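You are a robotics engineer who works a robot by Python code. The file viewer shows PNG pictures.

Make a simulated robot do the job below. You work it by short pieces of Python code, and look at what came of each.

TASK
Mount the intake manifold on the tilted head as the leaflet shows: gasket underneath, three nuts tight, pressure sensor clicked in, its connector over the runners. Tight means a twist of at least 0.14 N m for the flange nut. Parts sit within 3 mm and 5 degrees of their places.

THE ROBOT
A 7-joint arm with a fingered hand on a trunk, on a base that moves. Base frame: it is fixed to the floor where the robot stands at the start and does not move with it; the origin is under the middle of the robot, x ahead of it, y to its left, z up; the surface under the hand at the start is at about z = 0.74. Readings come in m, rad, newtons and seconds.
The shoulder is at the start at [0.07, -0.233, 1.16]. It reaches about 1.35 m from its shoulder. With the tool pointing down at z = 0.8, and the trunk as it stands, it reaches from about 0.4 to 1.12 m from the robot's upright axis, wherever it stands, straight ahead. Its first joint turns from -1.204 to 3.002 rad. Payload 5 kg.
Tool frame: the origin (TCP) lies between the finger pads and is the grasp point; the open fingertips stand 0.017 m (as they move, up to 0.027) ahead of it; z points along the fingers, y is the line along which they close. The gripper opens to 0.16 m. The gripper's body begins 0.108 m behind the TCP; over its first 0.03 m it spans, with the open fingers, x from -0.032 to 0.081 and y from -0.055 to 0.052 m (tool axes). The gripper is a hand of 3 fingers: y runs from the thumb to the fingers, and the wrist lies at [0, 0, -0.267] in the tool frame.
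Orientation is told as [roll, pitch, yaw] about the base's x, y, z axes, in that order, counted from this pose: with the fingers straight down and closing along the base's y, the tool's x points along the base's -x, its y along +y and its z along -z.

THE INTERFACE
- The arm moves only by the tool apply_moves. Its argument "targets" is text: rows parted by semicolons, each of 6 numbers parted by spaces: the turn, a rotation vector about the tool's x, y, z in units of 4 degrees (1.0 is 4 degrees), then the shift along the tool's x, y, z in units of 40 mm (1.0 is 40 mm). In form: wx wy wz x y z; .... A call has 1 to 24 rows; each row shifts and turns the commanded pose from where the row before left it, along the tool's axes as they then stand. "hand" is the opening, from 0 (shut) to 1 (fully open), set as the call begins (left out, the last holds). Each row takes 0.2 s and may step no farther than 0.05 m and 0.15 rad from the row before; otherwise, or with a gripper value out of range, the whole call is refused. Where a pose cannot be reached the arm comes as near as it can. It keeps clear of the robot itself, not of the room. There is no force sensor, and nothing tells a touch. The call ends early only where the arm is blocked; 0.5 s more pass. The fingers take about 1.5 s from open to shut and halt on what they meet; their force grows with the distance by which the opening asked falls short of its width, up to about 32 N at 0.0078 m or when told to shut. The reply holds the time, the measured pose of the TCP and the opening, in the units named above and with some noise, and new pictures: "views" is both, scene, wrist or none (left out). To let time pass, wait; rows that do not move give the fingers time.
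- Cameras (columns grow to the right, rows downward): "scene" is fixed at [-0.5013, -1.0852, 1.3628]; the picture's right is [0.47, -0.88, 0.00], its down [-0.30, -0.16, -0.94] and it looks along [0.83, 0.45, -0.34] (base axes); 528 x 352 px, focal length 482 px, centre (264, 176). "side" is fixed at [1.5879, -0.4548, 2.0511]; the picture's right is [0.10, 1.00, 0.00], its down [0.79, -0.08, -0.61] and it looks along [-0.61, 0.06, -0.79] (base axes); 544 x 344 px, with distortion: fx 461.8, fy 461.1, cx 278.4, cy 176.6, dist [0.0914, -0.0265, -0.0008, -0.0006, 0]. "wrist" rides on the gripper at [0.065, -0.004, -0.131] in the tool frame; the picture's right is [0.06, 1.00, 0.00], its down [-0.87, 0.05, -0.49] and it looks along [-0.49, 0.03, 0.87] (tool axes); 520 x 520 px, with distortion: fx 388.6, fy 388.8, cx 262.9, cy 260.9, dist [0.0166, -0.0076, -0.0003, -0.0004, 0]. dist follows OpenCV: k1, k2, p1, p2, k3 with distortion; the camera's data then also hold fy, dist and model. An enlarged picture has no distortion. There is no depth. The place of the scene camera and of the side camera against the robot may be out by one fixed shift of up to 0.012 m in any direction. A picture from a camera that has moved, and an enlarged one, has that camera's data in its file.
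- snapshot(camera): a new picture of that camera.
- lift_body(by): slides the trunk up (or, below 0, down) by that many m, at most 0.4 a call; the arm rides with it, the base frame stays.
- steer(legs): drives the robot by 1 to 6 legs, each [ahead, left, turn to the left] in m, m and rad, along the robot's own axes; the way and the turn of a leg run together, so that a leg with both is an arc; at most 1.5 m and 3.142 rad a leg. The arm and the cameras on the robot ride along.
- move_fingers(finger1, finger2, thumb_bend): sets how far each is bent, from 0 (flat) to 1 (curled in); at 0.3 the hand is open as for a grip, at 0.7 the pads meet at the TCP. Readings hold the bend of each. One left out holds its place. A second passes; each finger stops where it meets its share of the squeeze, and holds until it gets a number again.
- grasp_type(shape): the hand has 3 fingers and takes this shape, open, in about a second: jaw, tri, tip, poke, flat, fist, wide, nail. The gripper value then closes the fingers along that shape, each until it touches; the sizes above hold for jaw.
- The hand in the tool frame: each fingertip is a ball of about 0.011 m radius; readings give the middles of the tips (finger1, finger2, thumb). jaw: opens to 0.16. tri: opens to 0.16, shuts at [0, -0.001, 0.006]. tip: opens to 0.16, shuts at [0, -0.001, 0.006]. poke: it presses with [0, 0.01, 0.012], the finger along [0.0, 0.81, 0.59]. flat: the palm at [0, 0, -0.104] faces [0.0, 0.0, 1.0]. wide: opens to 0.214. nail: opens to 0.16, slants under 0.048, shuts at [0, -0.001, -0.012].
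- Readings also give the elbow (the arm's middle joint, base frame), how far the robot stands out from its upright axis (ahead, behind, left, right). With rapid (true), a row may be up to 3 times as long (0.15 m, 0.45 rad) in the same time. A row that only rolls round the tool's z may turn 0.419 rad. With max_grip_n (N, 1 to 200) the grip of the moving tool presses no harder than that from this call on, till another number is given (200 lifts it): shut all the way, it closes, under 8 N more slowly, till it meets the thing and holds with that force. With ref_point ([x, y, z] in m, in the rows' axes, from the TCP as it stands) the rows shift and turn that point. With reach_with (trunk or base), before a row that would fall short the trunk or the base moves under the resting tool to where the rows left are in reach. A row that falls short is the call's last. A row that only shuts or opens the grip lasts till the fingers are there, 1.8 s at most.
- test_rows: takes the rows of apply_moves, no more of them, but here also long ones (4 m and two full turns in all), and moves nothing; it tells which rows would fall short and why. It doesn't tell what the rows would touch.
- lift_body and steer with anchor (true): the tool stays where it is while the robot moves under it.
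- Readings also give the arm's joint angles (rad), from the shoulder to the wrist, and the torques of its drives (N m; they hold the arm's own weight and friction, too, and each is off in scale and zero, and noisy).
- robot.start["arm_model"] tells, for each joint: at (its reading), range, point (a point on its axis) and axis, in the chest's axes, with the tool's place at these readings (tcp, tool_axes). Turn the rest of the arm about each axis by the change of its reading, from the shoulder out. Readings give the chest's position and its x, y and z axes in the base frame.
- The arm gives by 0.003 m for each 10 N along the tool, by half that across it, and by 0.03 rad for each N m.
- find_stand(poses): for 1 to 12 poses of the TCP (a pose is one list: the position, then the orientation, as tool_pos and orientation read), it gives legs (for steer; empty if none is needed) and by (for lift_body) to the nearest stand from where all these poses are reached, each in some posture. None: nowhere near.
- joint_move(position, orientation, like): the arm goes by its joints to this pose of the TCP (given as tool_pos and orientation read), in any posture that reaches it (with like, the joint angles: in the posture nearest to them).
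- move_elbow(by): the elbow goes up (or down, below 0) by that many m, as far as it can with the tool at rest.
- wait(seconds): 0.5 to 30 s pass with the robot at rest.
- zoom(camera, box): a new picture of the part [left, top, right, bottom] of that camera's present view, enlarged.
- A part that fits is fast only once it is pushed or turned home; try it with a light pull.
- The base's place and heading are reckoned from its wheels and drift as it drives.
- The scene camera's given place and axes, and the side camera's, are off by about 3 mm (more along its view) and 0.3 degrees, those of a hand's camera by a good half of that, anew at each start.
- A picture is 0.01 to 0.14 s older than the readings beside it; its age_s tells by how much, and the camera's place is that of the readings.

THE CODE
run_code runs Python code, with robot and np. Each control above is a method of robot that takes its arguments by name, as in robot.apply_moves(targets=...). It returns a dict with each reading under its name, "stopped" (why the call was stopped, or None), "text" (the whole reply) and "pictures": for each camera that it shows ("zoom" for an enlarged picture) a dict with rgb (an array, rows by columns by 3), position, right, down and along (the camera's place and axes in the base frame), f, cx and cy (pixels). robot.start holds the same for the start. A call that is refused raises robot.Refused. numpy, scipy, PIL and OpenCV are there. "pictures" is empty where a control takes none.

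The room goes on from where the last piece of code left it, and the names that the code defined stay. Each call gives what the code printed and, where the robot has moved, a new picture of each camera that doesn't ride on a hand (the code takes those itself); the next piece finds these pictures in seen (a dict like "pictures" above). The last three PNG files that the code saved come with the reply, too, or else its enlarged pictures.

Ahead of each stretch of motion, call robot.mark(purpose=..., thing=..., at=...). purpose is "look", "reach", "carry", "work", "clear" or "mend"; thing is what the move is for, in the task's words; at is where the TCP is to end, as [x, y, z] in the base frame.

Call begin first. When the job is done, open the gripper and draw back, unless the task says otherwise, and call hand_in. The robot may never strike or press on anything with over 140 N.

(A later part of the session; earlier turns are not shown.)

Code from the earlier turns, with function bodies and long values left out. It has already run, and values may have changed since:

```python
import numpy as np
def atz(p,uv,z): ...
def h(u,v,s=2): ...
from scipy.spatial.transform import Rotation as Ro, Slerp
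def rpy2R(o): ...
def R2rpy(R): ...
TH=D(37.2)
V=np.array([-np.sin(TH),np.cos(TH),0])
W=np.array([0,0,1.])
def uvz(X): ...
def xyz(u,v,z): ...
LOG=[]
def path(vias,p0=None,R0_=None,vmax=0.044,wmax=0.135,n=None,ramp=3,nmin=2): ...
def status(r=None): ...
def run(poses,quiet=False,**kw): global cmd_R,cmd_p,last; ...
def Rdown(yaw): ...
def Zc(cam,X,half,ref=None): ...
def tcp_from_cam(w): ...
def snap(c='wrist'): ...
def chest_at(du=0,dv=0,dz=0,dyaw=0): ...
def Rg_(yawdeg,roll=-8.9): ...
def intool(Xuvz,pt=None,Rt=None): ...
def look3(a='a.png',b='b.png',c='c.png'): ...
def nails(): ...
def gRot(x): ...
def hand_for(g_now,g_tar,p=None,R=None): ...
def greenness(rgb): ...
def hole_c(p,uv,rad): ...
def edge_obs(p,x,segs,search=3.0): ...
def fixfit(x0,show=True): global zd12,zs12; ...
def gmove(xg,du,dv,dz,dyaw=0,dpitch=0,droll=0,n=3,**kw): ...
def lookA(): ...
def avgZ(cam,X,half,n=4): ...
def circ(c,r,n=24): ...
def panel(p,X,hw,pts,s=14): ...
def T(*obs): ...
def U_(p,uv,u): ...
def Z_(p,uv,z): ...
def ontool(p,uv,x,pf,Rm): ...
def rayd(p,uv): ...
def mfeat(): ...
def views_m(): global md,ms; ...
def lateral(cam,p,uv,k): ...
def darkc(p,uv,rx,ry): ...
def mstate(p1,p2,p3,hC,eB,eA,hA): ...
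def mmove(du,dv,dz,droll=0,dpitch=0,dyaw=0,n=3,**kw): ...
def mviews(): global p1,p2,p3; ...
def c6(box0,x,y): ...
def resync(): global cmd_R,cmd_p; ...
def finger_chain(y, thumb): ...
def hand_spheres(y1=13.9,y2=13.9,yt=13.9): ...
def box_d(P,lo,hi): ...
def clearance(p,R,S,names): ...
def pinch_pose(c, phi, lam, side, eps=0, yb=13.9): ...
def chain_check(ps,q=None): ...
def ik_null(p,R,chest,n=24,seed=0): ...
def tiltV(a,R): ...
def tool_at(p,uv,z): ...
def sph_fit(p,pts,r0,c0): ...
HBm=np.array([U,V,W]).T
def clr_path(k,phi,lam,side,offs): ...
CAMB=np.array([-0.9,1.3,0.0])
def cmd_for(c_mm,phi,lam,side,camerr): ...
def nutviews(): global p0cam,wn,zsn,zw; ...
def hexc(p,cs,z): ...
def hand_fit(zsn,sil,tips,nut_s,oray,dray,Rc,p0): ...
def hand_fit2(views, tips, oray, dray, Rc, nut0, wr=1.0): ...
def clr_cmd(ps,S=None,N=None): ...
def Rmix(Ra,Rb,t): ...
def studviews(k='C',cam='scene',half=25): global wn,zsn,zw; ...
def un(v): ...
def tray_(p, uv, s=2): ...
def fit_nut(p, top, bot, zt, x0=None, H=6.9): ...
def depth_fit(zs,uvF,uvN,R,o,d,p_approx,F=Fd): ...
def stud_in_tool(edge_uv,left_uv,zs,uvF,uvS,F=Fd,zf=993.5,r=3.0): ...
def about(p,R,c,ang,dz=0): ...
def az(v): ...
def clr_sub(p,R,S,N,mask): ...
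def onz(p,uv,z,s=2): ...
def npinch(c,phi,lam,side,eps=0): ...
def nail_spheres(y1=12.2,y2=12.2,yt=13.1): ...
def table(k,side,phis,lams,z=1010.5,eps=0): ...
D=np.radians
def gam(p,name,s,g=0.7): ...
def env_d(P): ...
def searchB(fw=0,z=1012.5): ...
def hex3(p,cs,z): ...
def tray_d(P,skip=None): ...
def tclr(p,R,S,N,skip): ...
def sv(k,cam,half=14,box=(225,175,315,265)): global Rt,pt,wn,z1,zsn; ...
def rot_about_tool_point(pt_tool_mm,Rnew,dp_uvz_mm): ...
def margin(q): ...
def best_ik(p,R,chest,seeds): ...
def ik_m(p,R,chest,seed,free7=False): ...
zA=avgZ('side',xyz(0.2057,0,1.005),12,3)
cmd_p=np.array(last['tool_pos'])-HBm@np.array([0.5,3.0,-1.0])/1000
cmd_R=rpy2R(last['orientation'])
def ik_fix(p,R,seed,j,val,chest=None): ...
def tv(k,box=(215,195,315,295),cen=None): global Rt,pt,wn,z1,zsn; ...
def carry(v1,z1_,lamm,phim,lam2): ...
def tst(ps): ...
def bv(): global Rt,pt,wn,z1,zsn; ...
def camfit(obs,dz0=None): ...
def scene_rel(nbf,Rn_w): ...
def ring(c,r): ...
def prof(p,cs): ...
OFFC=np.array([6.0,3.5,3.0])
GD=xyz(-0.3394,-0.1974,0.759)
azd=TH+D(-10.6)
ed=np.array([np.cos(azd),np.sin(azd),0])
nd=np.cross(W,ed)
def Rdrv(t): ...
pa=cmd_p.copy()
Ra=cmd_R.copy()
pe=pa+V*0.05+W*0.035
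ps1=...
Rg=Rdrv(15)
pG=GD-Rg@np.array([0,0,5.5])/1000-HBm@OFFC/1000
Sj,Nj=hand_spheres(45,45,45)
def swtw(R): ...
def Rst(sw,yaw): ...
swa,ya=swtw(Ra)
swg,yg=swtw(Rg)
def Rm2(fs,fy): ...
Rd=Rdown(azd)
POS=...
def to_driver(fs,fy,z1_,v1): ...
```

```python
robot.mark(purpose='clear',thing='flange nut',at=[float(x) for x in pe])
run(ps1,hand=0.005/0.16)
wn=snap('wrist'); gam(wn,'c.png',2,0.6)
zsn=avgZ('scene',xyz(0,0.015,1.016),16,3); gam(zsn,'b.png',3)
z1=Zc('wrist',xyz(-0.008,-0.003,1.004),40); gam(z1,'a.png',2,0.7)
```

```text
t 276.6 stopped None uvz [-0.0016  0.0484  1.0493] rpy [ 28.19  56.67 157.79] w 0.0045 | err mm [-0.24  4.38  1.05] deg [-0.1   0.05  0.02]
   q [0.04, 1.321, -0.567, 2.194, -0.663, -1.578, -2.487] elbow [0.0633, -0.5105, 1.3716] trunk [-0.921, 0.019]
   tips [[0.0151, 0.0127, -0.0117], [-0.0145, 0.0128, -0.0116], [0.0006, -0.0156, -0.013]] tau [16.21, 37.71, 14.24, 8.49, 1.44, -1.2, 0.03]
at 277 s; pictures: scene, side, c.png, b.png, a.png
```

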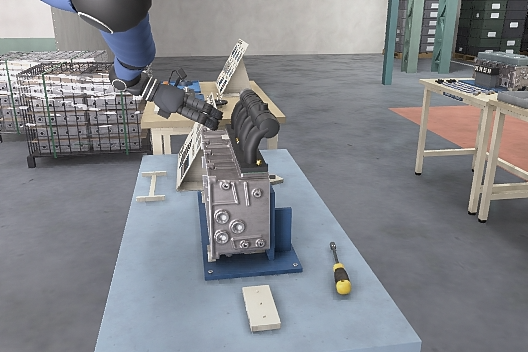

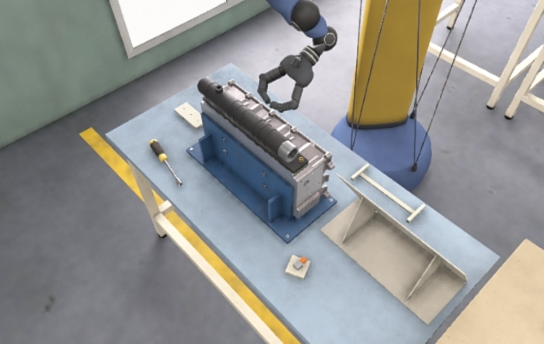

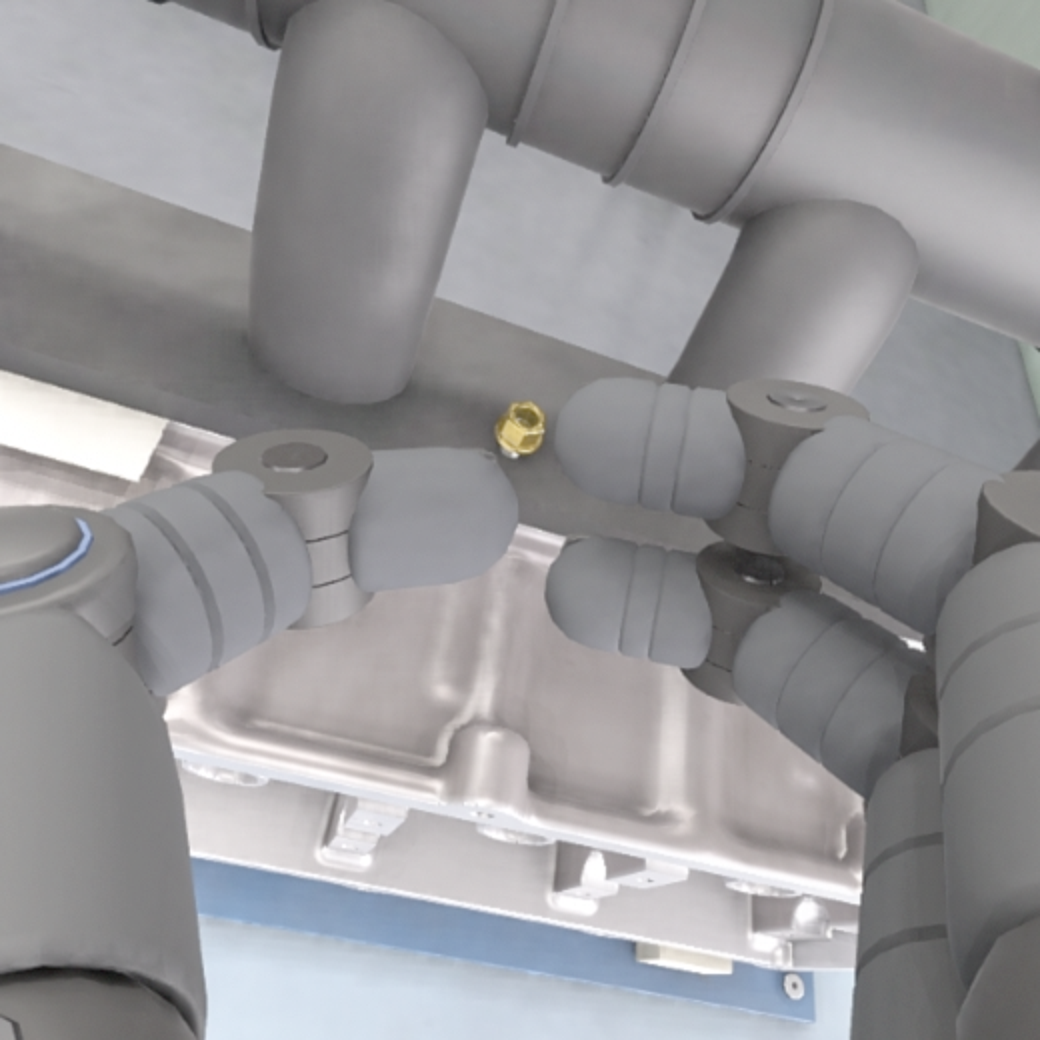

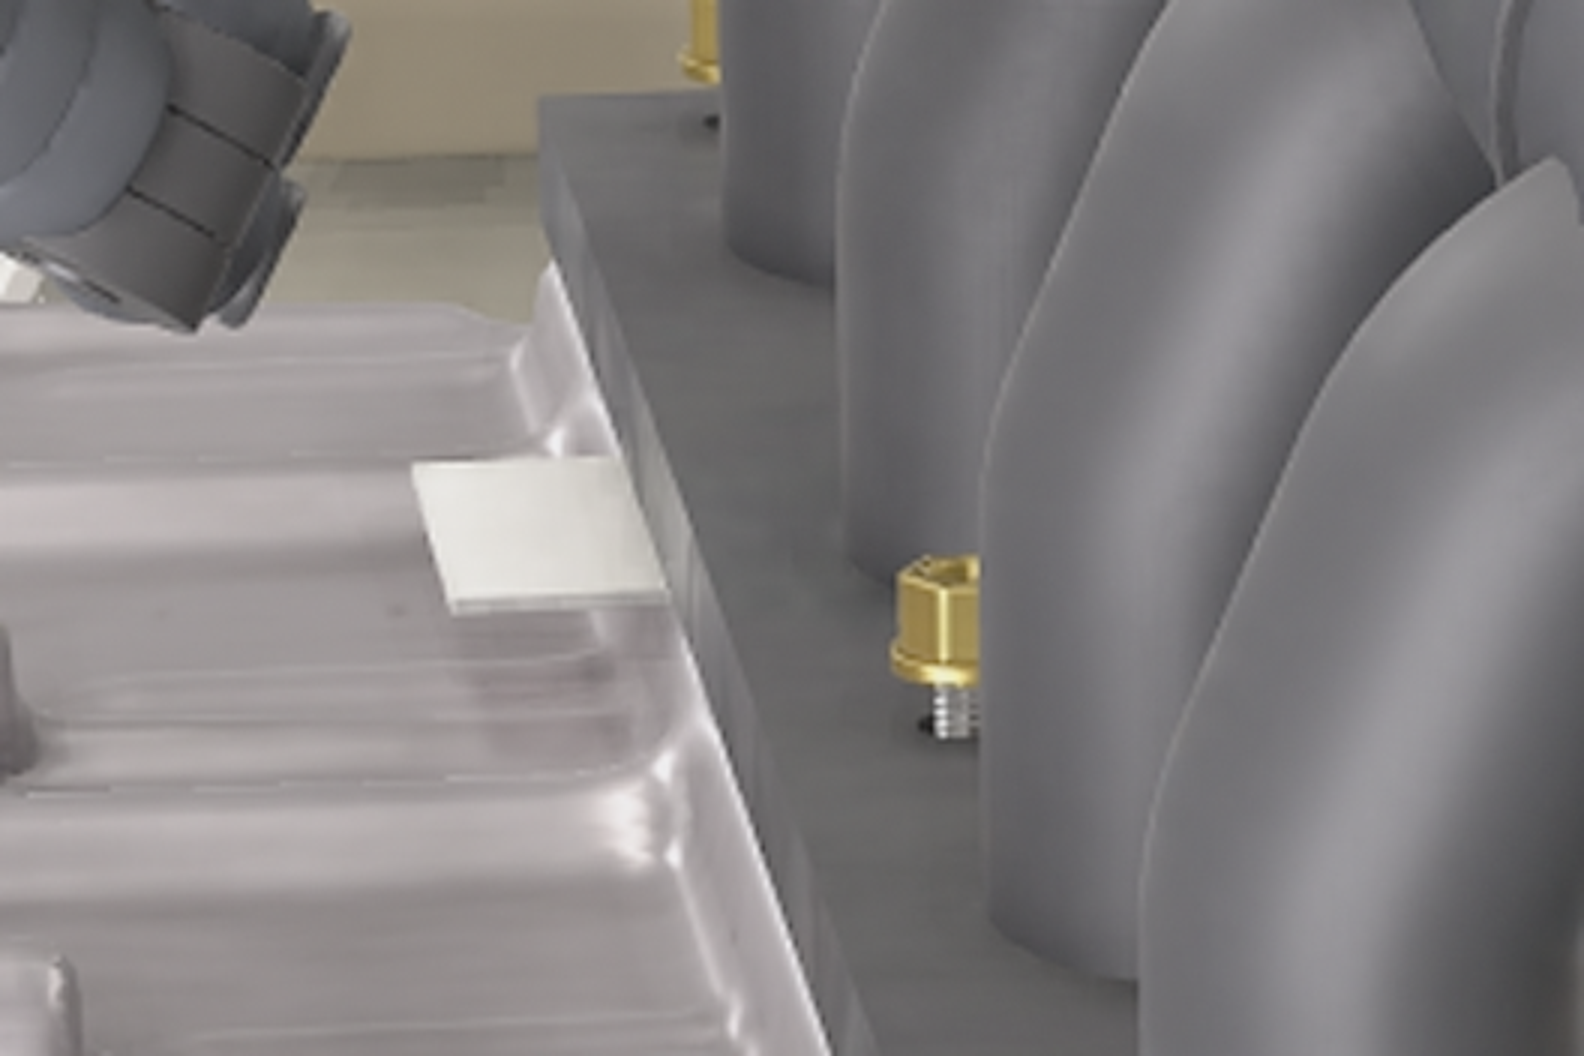

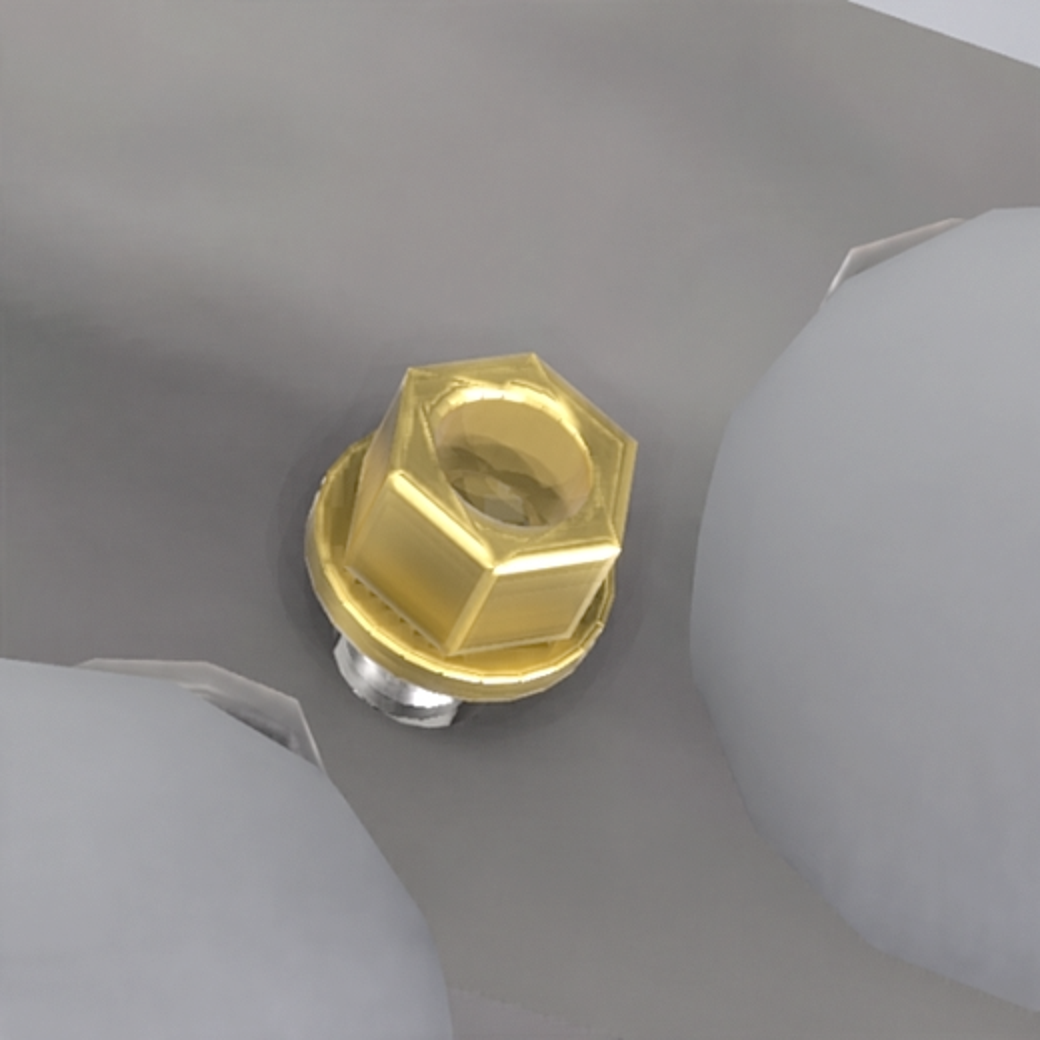

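```python
hx,an=hexc(z1,[(409,369),(534,353),(636,443),(619,551),(493,570),(395,473)],1.008); print('B',hx,an)
print('A',hex3(zA,[(740,437),(783,380),(866,382),(909,442),(866,497),(781,496)],1.0126))
HEX={'B':float(an),'C':-1.0}
zB0=zsn
a=((0.05,0.2,0.6),(0.1,0.35,0.75),1.06,0.06)
ps2=path(to_driver(*a),vmax=0.047,wmax=0.14); t_=tst(ps2); print(t_,np.round(chain_check(ps2)[-1],2))
assert t_.startswith('every')
robot.mark(purpose='reach',thing='nut driver',at=[float(x) for x in pG])
run(ps2,hand=0.05/0.16)
wn=snap('wrist'); gam(wn,'c.png',2,0.8)
```

```text
B [-6.5181 -2.6387  5.7045] 29.77504241945977
A (array([205.4,   0.5]), 5.82, 15.2)
every row is in reach [ 0.39  1.29 -0.88  0.63 -0.96  0.45 -1.15  0.  ]
t 282.7 stopped None uvz [-0.3641 -0.1954  0.829 ] rpy [  0.11 -14.95  26.53] w 0.0493 | err mm [0.53 1.89 0.07] deg [ 0.08  0.09 -0.04]
   q [0.454, 1.374, -1.14, 0.773, -0.775, 0.536, -0.941] elbow [0.1053, -0.5172, 1.4104] trunk [-0.921, 0.019]
   tips [[0.0159, 0.0359, -0.0094], [-0.0143, 0.0352, -0.0117], [-0.0002, -0.0374, -0.0119]] tau [17.81, 50.9, 10.7, -5.45, 0.97, 0.05, -0.07]
at 283 s; pictures: scene, side, c.png
```

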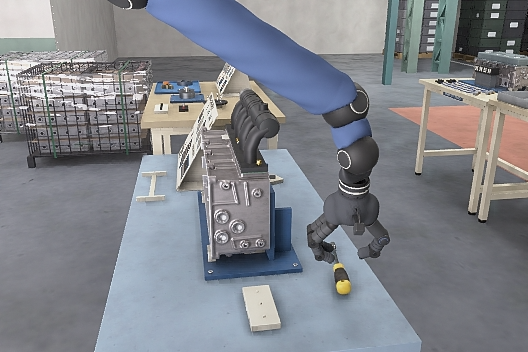

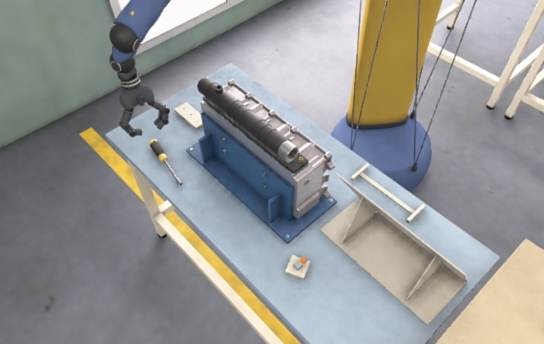

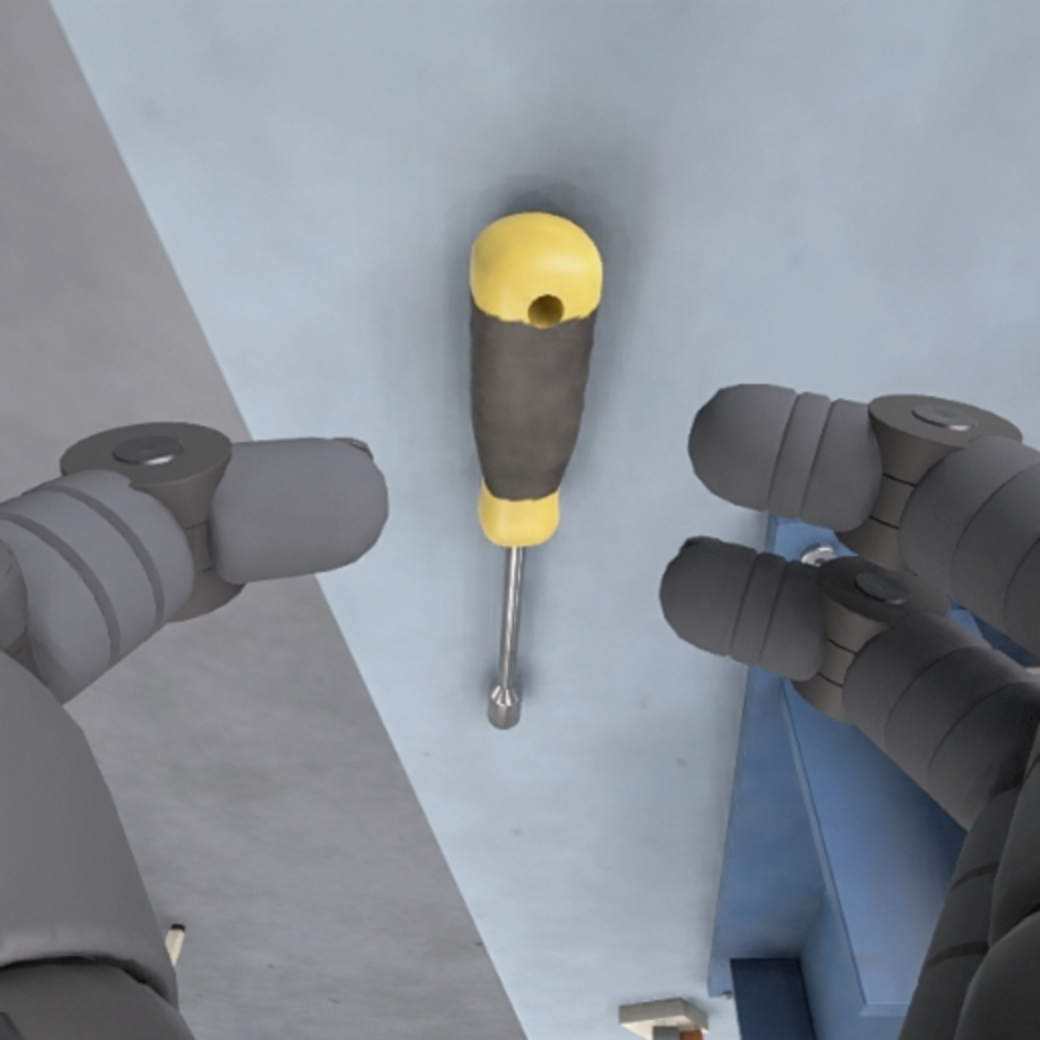

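```python
pt,Rt=tcp_from_cam(wn); pt=np.array(pt); print(uvz(pt)*1000,uvz(cmd_p)*1000)
for dz in (1,3,5):
    hl=uvz(atz(wn,h(546,311),(772.5-dz)/1000))*1000; tp=uvz(atz(wn,h(504,715),(750.3-dz)/1000))*1000
    l_,r_=[uvz(atz(wn,h(*c),(759-dz)/1000))*1000 for c in ((470,330),(595,335))]; l2,r2=[uvz(atz(wn,h(*c),(758-dz)/1000))*1000 for c in ((472,410),(584,415))]
    print(dz,'hole',hl-[-358.7,-192,772.5],'tip',tp-[-147.1,-231,750.3],'mid',(l_+r_)/2,np.linalg.norm(l_-r_),(l2+r2)/2,np.linalg.norm(l2-r2))
last=robot.grasp_type(shape='jaw'); LOG.append({k:v for k,v in last.items() if k!='pictures'}); status()
```

```text
[-364.5007 -194.8416  828.3402] [-364.6074 -197.3054  828.9274]
1 hole [-8.5923  1.302  -1.    ] tip [-9.9942 -1.3636 -1.    ] mid [-353.9746 -195.643   758.    ] 32.73873914273841 [-327.8339 -200.0968  757.    ] 32.14399357535222
3 hole [-7.4746  1.1853 -3.    ] tip [-6.7802 -1.9083 -3.    ] mid [-352.7928 -195.8059  756.    ] 33.102502910991156 [-326.3698 -200.308   755.    ] 32.499175824803686
5 hole [-6.357   1.0685 -5.    ] tip [-3.5662 -2.4529 -5.    ] mid [-351.611  -195.9688  754.    ] 33.46626667924376 [-324.9057 -200.5192  753.    ] 32.85435807425508
t 283.6 stopped None uvz [-0.3643 -0.1957  0.8288] rpy [  0.11 -14.95  26.53] w 0.1601 | err mm [ 0.35  1.65 -0.13] deg [ 0.08  0.09 -0.04]
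   q [0.454, 1.374, -1.14, 0.775, -0.775, 0.536, -0.941] elbow [0.1053, -0.5172, 1.4104] trunk [-0.921, 0.019]
   tips [[0.0141, 0.0899, 0.0079], [-0.0155, 0.0897, 0.0071], [-0.0001, -0.0912, 0.0057]] tau [16.15, 51.32, 10.4, -5.73, 0.63, -0.01, 0.18]
at 284 s; pictures: scene, side
```

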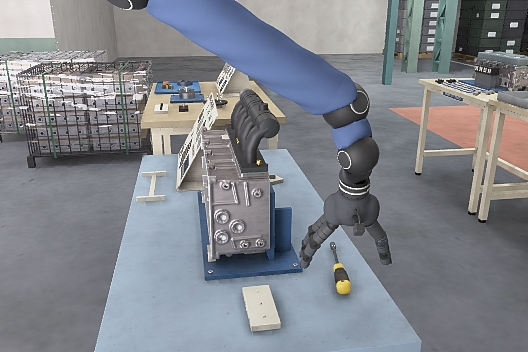

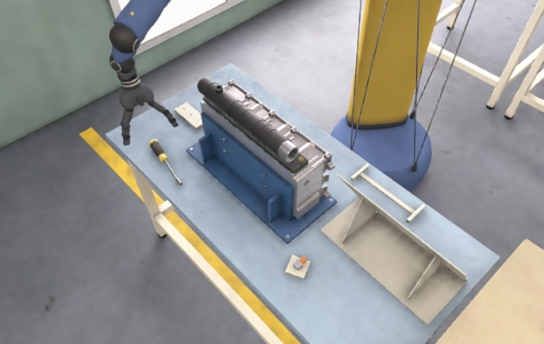

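```python
gc=np.array([-346.7,-196.85,756.6]); tc=gc-HBm.T@Rt@(np.array([0,-0.5,5.5])+CAMB); mv=tc-uvz(pt)*1000; print(mv)
tgt=cmd_p+HBm@mv/1000
robot.mark(purpose='reach',thing='nut driver',at=[float(x) for x in tgt])
run(path([(tgt,Rg)],n=7),hand=0.05/0.16)
wn=snap('wrist'); gam(wn,'c.png',2,0.8); zsn=avgZ('scene',GD+W*0.015,36,2); gam(zsn,'b.png',3)
```

```text
[ 15.3966  -2.3737 -66.6622]
t 286.3 stopped None uvz [-0.3482 -0.198   0.7644] rpy [  0.   -14.95  26.53] w 0.0504 | err mm [0.98 1.65 2.13] deg [-0.02  0.04 -0.07]
   q [0.517, 1.225, -1.204, 0.565, -0.777, 0.567, -1.014] elbow [0.1479, -0.4901, 1.3437] trunk [-0.921, 0.019]
   tips [[0.0159, 0.0345, 0.006], [-0.016, 0.0342, 0.0065], [-0.0004, -0.038, 0.0056]] tau [19.18, 46.85, 8.18, -3.02, 0.56, 0.2, 0.16]
at 286 s; pictures: scene, side, c.png, b.png
```

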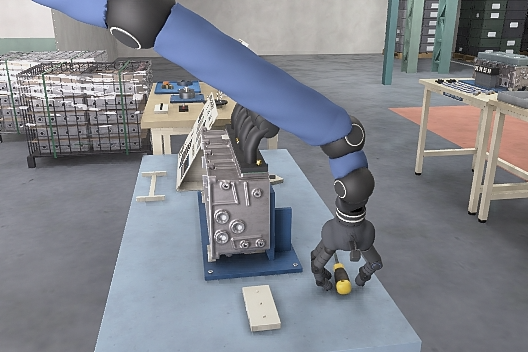

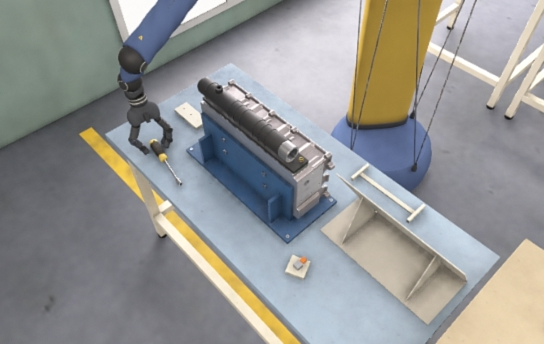

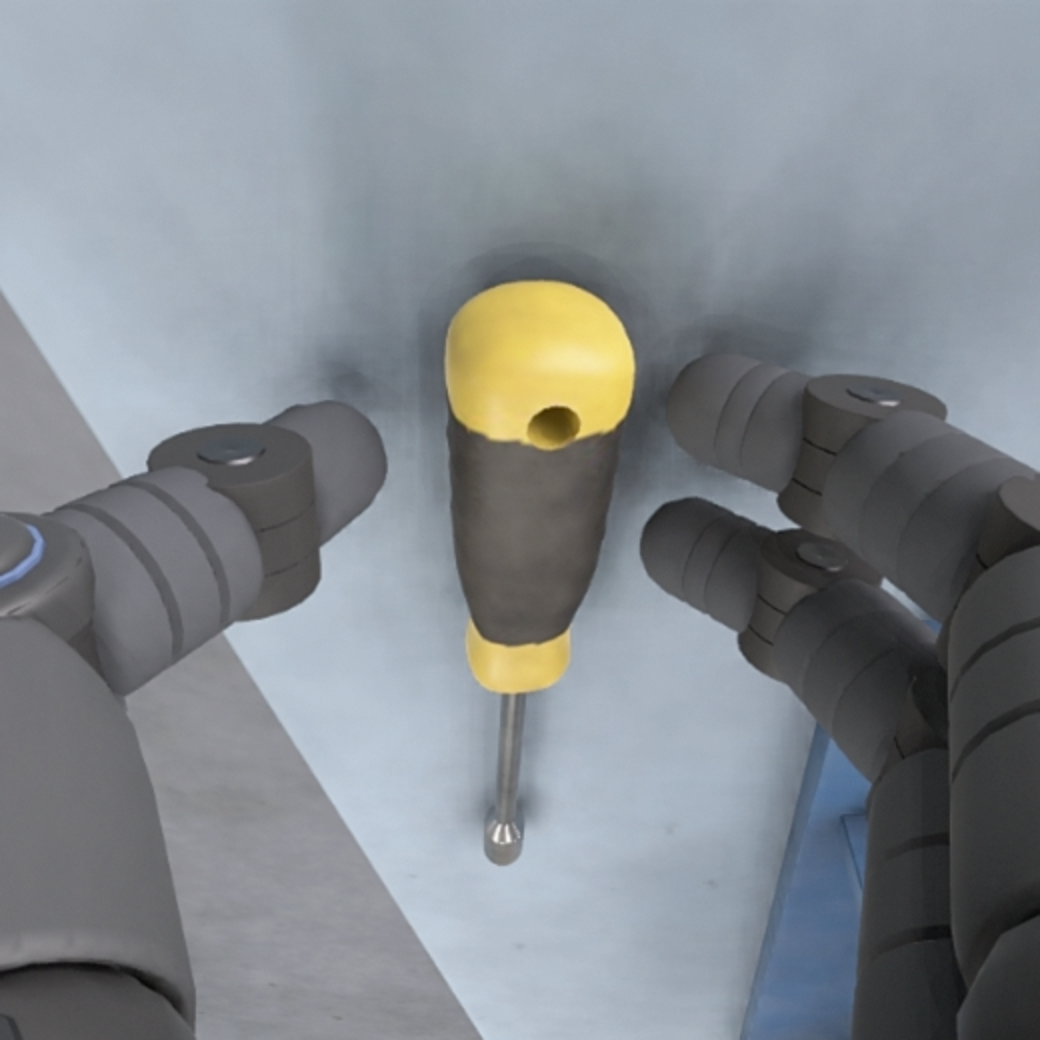

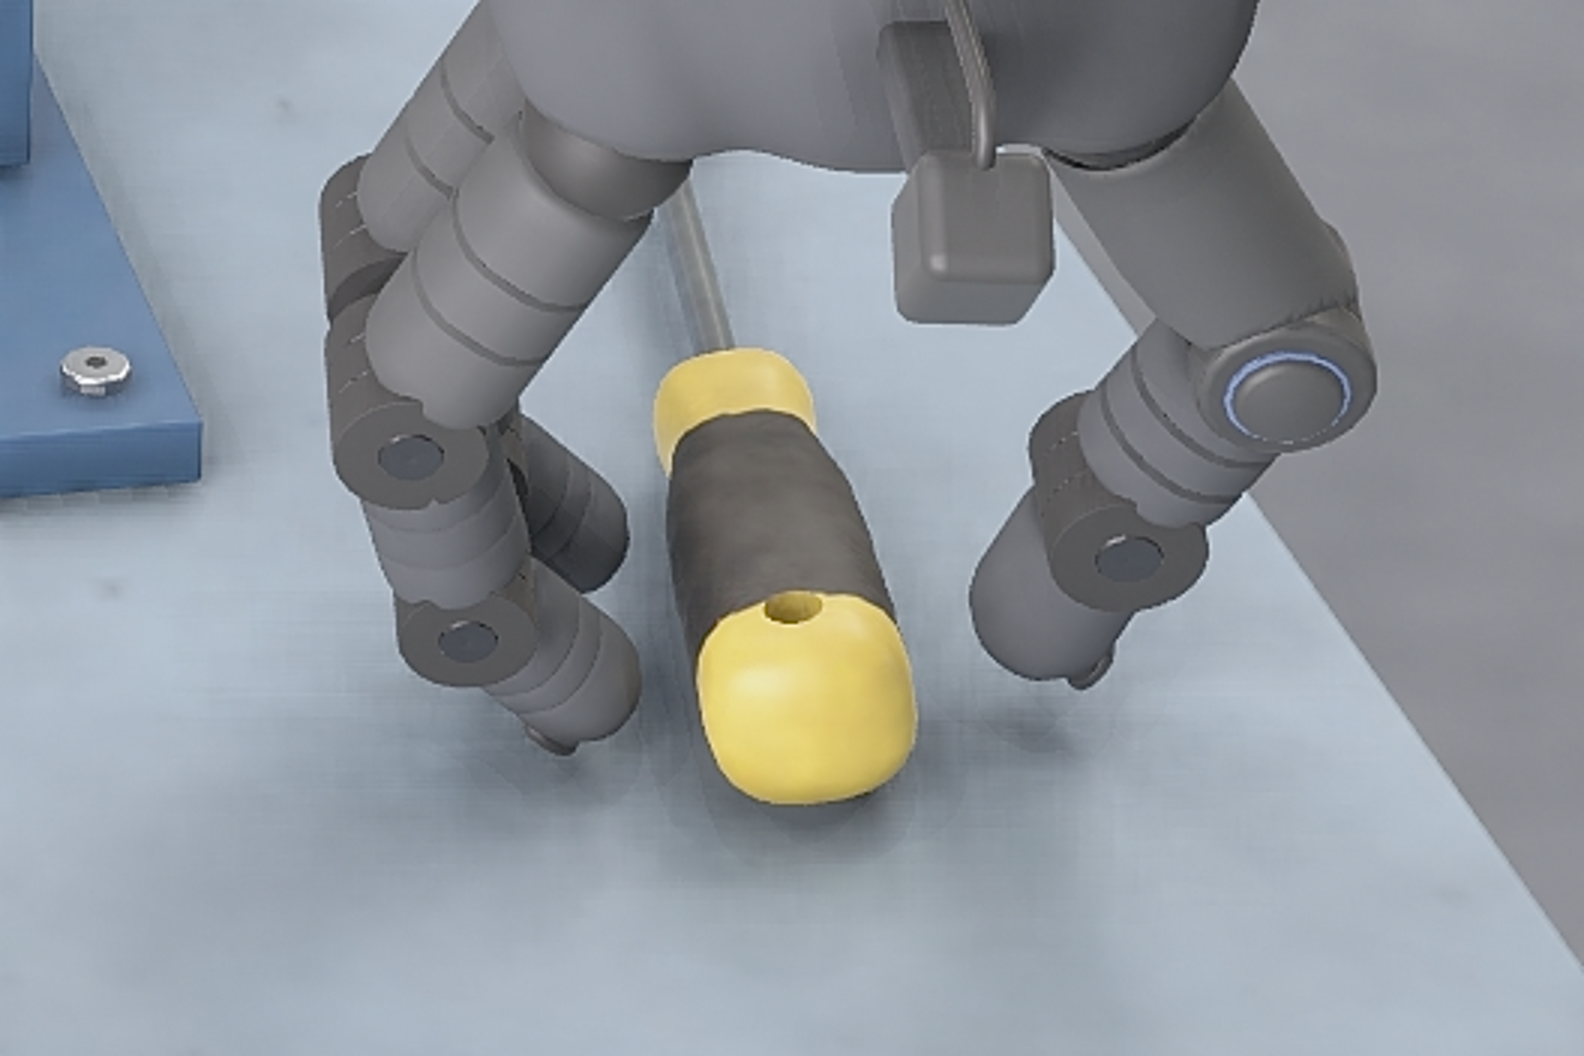

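```python
gt=np.array([0,-0.5,5.5])
tp,tR=rot_about_tool_point(gt,Rdrv(8),[-1.0,0.3,-3.0])
run(path([(tp,tR)],n=3),hand=0.04/0.16,quiet=True)
run([(cmd_p,cmd_R)],hand=0,max_grip_n=2.5)
g0=cmd_p+cmd_R@gt/1000; LD=0.193; tipc0=g0+ed*LD*np.cos(D(2.3))-W*LD*np.sin(D(2.3))
def arc(th,tilt):
    R=Rdrv(tilt); return tipc0-ed*LD*np.cos(D(th))+W*LD*np.sin(D(th))-R@gt/1000,R
ps=path([arc(10,8),arc(20,9)],vmax=0.014,ramp=2)
robot.mark(purpose='carry',thing='nut driver',at=[float(x) for x in ps[-1][0]])
run(ps)
def dv():
    global wn,zsd,zsn
    wn=snap('wrist'); gam(wn,'c.png',2,0.8); c_=cmd_p+ed*0.05-W*0.06
    zsd=Zc('side',c_,45); gam(zsd,'a.png',2); zsn=Zc('scene',c_,70); gam(zsn,'b.png',2)
dv()
```

```text
t 288.5 stopped None uvz [-0.3495 -0.1976  0.7615] rpy [ 0.29 -7.79 26.59] w 0.029 | err mm [0.05 1.94 2.1 ] deg [0.16 0.31 0.02]
   q [0.623, 1.199, -1.316, 0.543, -0.86, 0.471, -1.025] elbow [0.1749, -0.4847, 1.344] trunk [-0.921, 0.019]
   tips [[0.0151, 0.0215, 0.0071], [-0.0153, 0.0263, 0.0066], [-0.0002, -0.0302, 0.005]] tau [20.07, 43.97, 6.61, -6.01, 0.95, -0.07, -0.03]
t 291.1 stopped None uvz [-0.3386 -0.1998  0.8193] rpy [-0.17 -8.94 26.7 ] w 0.0273 | err mm [-0.27  1.81  1.65] deg [-0.18 -0.02  0.07]
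   q [0.616, 1.325, -1.253, 0.754, -0.88, 0.408, -0.962] elbow [0.1368, -0.5099, 1.3984] trunk [-0.921, 0.019]
   tips [[0.0152, 0.0204, 0.0064], [-0.0155, 0.0239, 0.0056], [-0.0001, -0.0282, 0.0052]] tau [18.54, 44.84, 11.55, -5.12, 0.57, 0.06, 0.13]
at 291 s; pictures: scene, side, c.png, a.png, b.png
```

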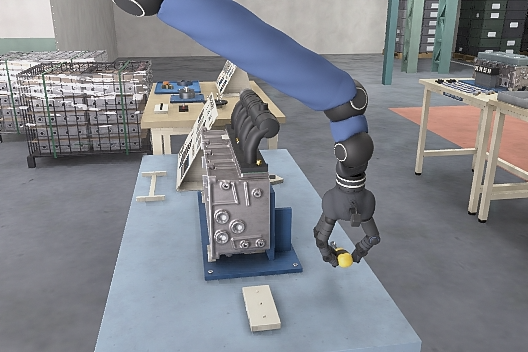

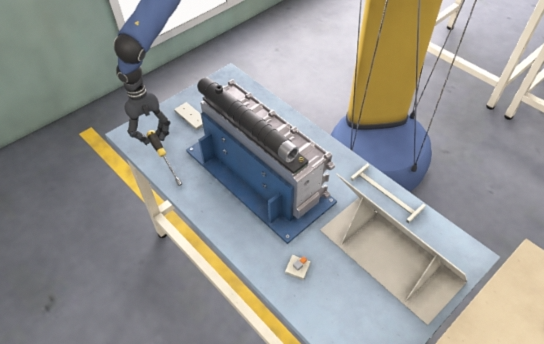

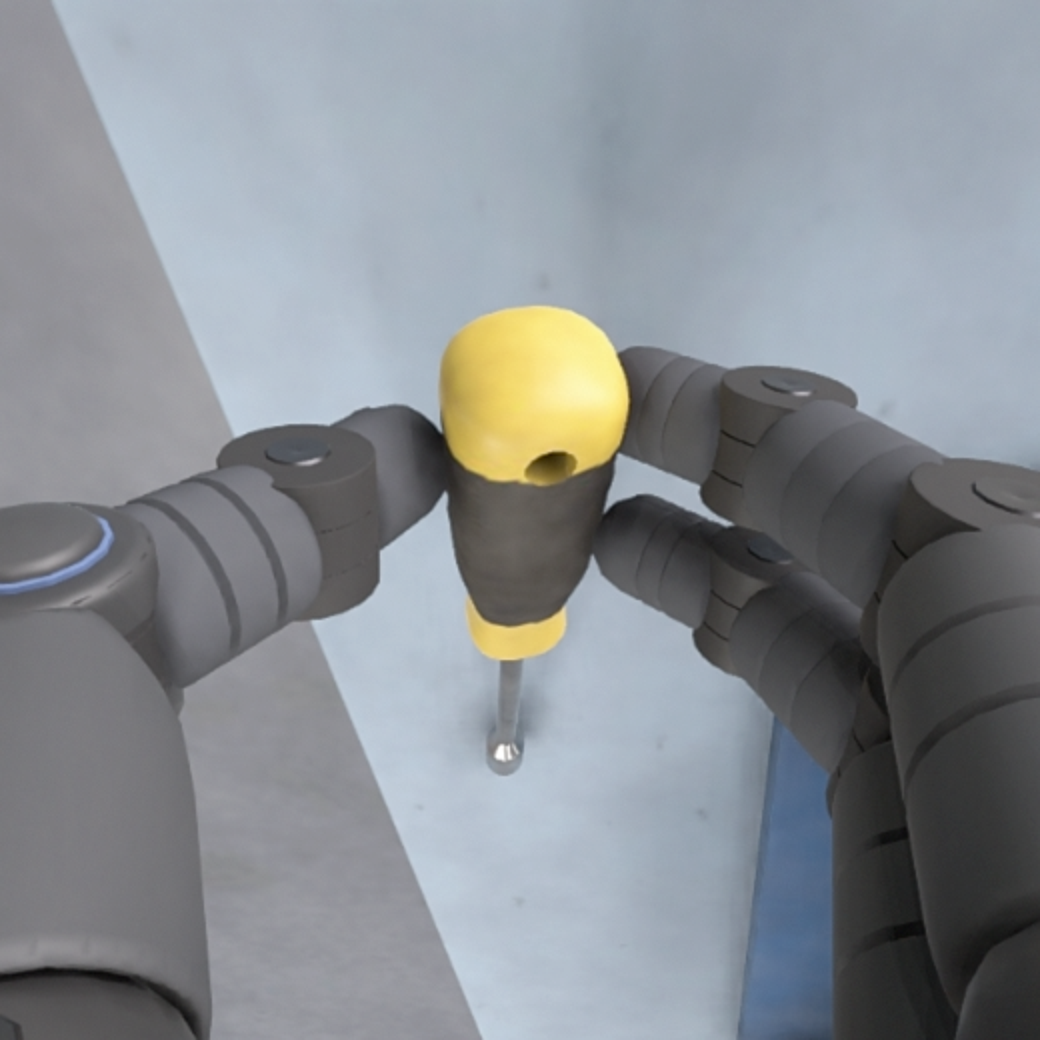

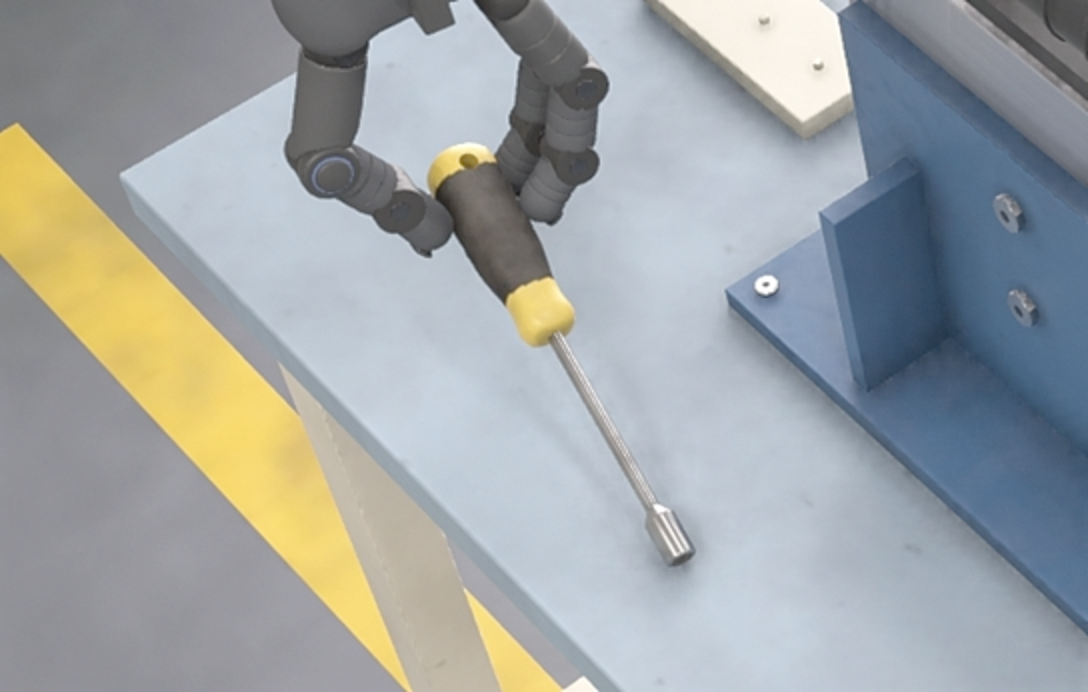

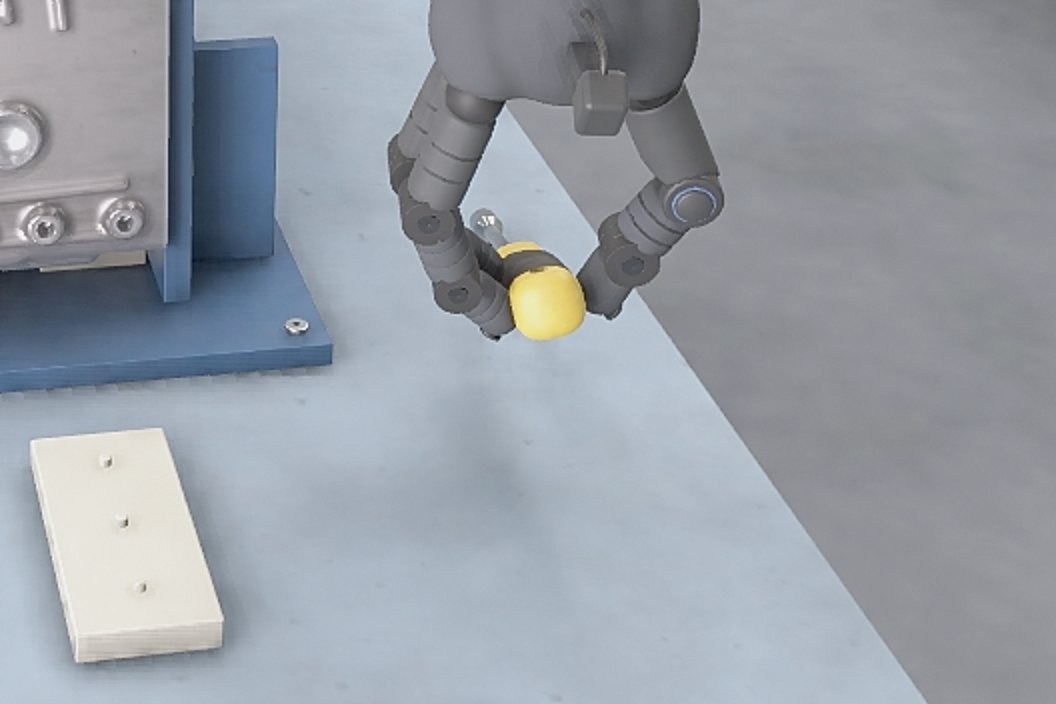

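```python
ps=path([arc(32,10),arc(44,11),arc(55,12)],vmax=0.018,ramp=2)
robot.mark(purpose='carry',thing='nut driver',at=[float(x) for x in ps[-1][0]])
run(ps)
def dv():
    global wn,zsd,zsn
    wn=snap('wrist'); gam(wn,'c.png',2,0.8); c_=cmd_p+ed*0.03-W*0.07
    zsd=Zc('side',c_,45); gam(zsd,'a.png',2); zsn=Zc('scene',c_,80); gam(zsn,'b.png',2)
dv()
```

```text
t 293.2 stopped None uvz [-0.2699 -0.2119  0.91  ] rpy [ -0.17 -12.03  26.7 ] w 0.027 | err mm [-0.7   2.62  0.32] deg [-0.14 -0.1   0.06]
   q [0.717, 1.415, -1.19, 0.941, -0.981, 0.33, -0.899] elbow [0.1177, -0.5239, 1.4487] trunk [-0.921, 0.019]
   tips [[0.0144, 0.0191, 0.0062], [-0.0151, 0.0238, 0.0056], [0.0002, -0.0271, 0.005]] tau [21.27, 41.65, 13.3, -2.95, 0.89, 0.12, 0.43]
at 293 s; pictures: scene, side, c.png, a.png, b.png
```

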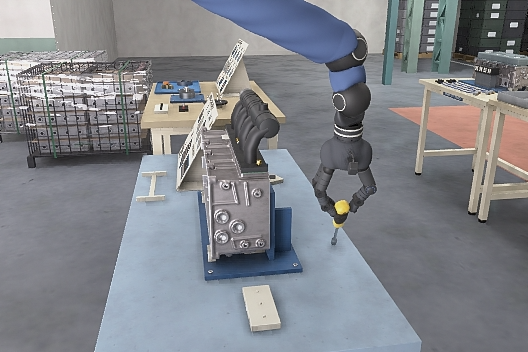

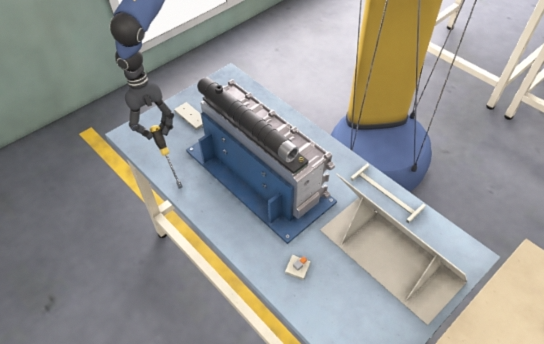

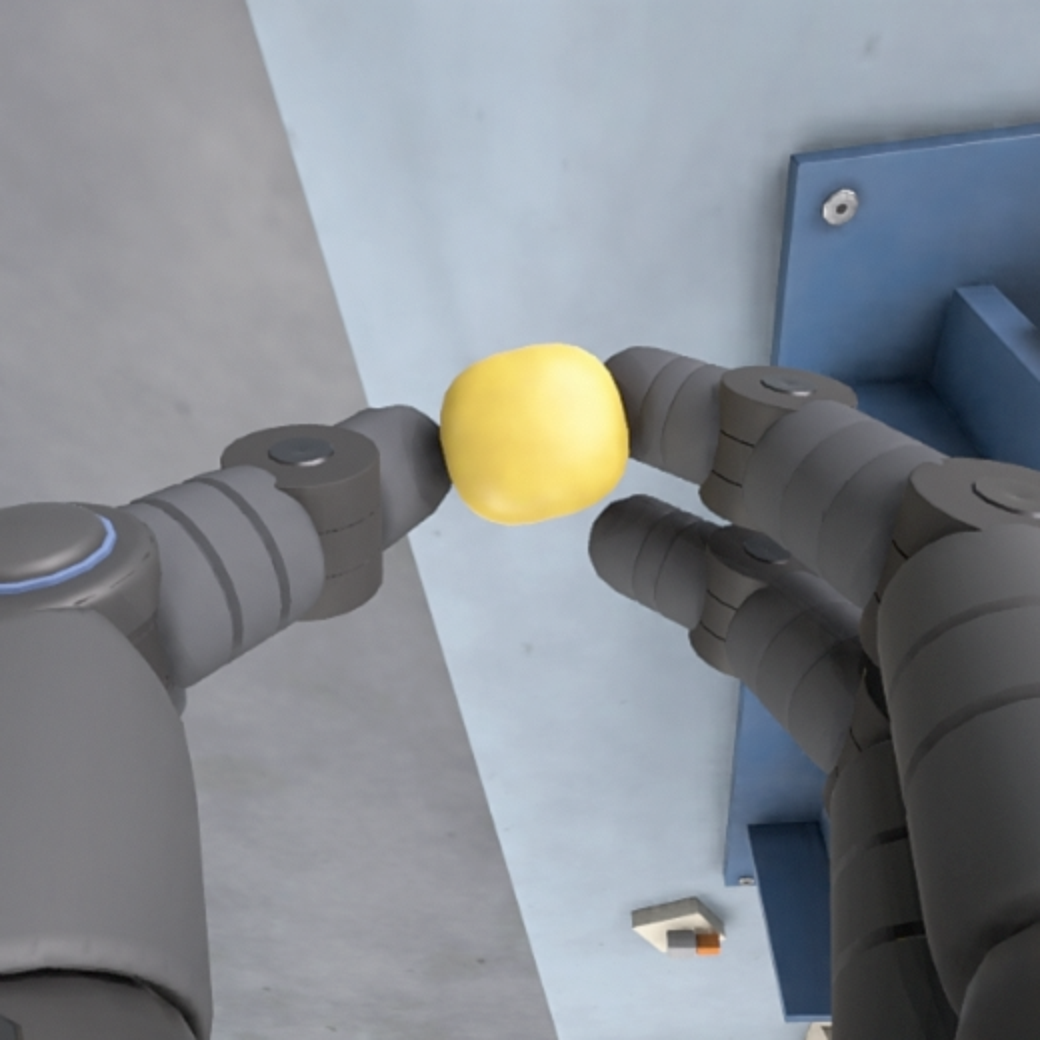

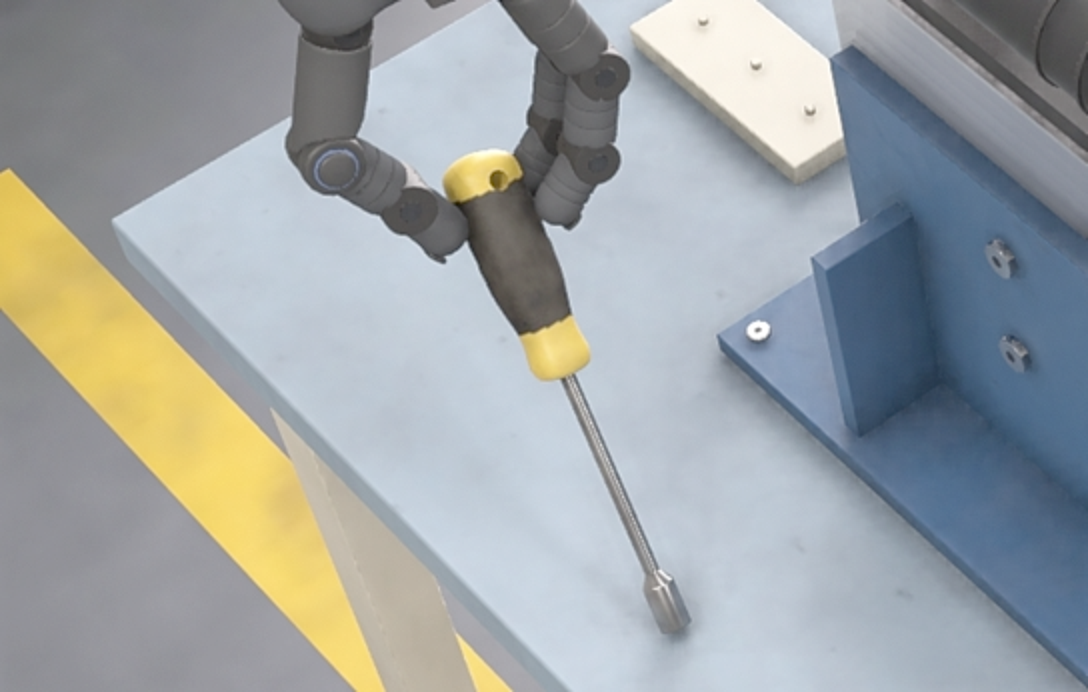

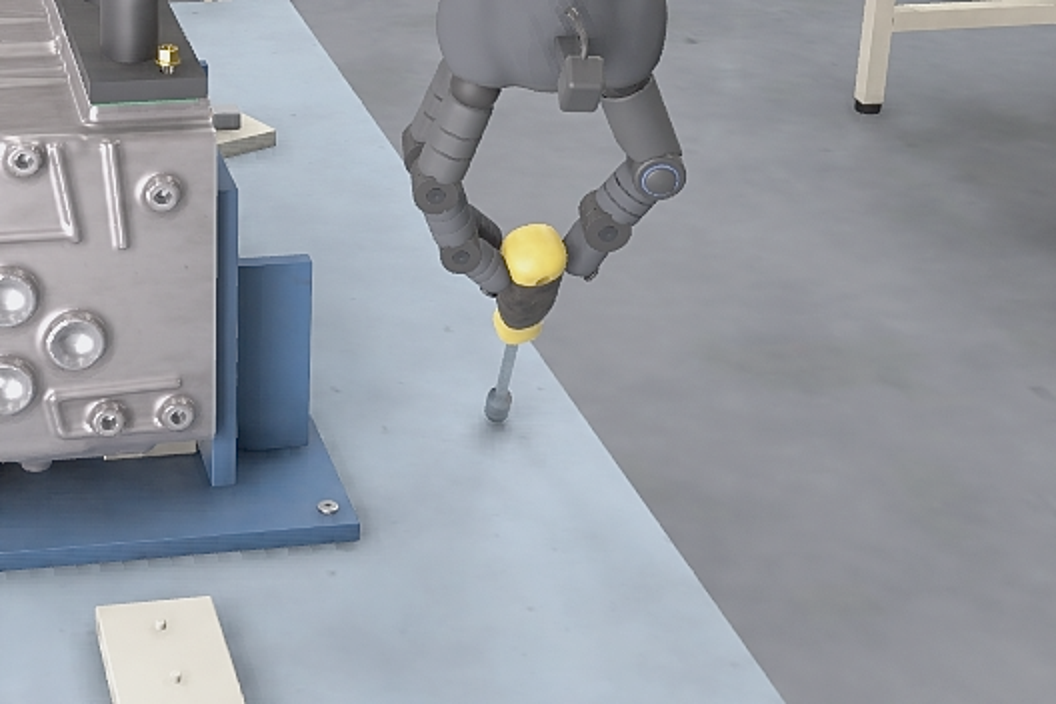

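```python
tipw=T((zsd,h(674,625)),(zsn,h(496,412))); neckw=T((zsd,h(566,368)),(zsn,h(516,325))); print(tipw,neckw)
axw=un(tipw[0]-neckw[0]); print(axw,np.degrees(np.arcsin(-axw[2])),np.degrees(np.arctan2(axw[1],axw[0])))
gm=uvz(np.array(last['tool_pos'])+rpy2R(last['orientation'])@gt/1000)*1000+np.array([7,1,2.7]); v=gm-tipw[0]; print('grip fixed',gm,'along',-v@axw,'off (tool axes)',(HBm.T@cmd_R).T@(-(v-axw*(v@axw))))
```

```text
(array([-137.2, -237.6,  747.4]), [array([ 0.6, -0.1]), array([0.6, 0.1])]) (array([-216.4, -220.2,  845.2]), [array([0.2, 0. ]), array([0.2, 0. ])])
[ 0.6234 -0.137  -0.7698] 50.33687977484249 -12.390856660680903
grip fixed [-261.8592 -211.6341  907.3223] along 204.37930009505754 off (tool axes) [3.5486 1.4852 1.8925]
at 293 s; pictures: none, as the robot has not moved
```

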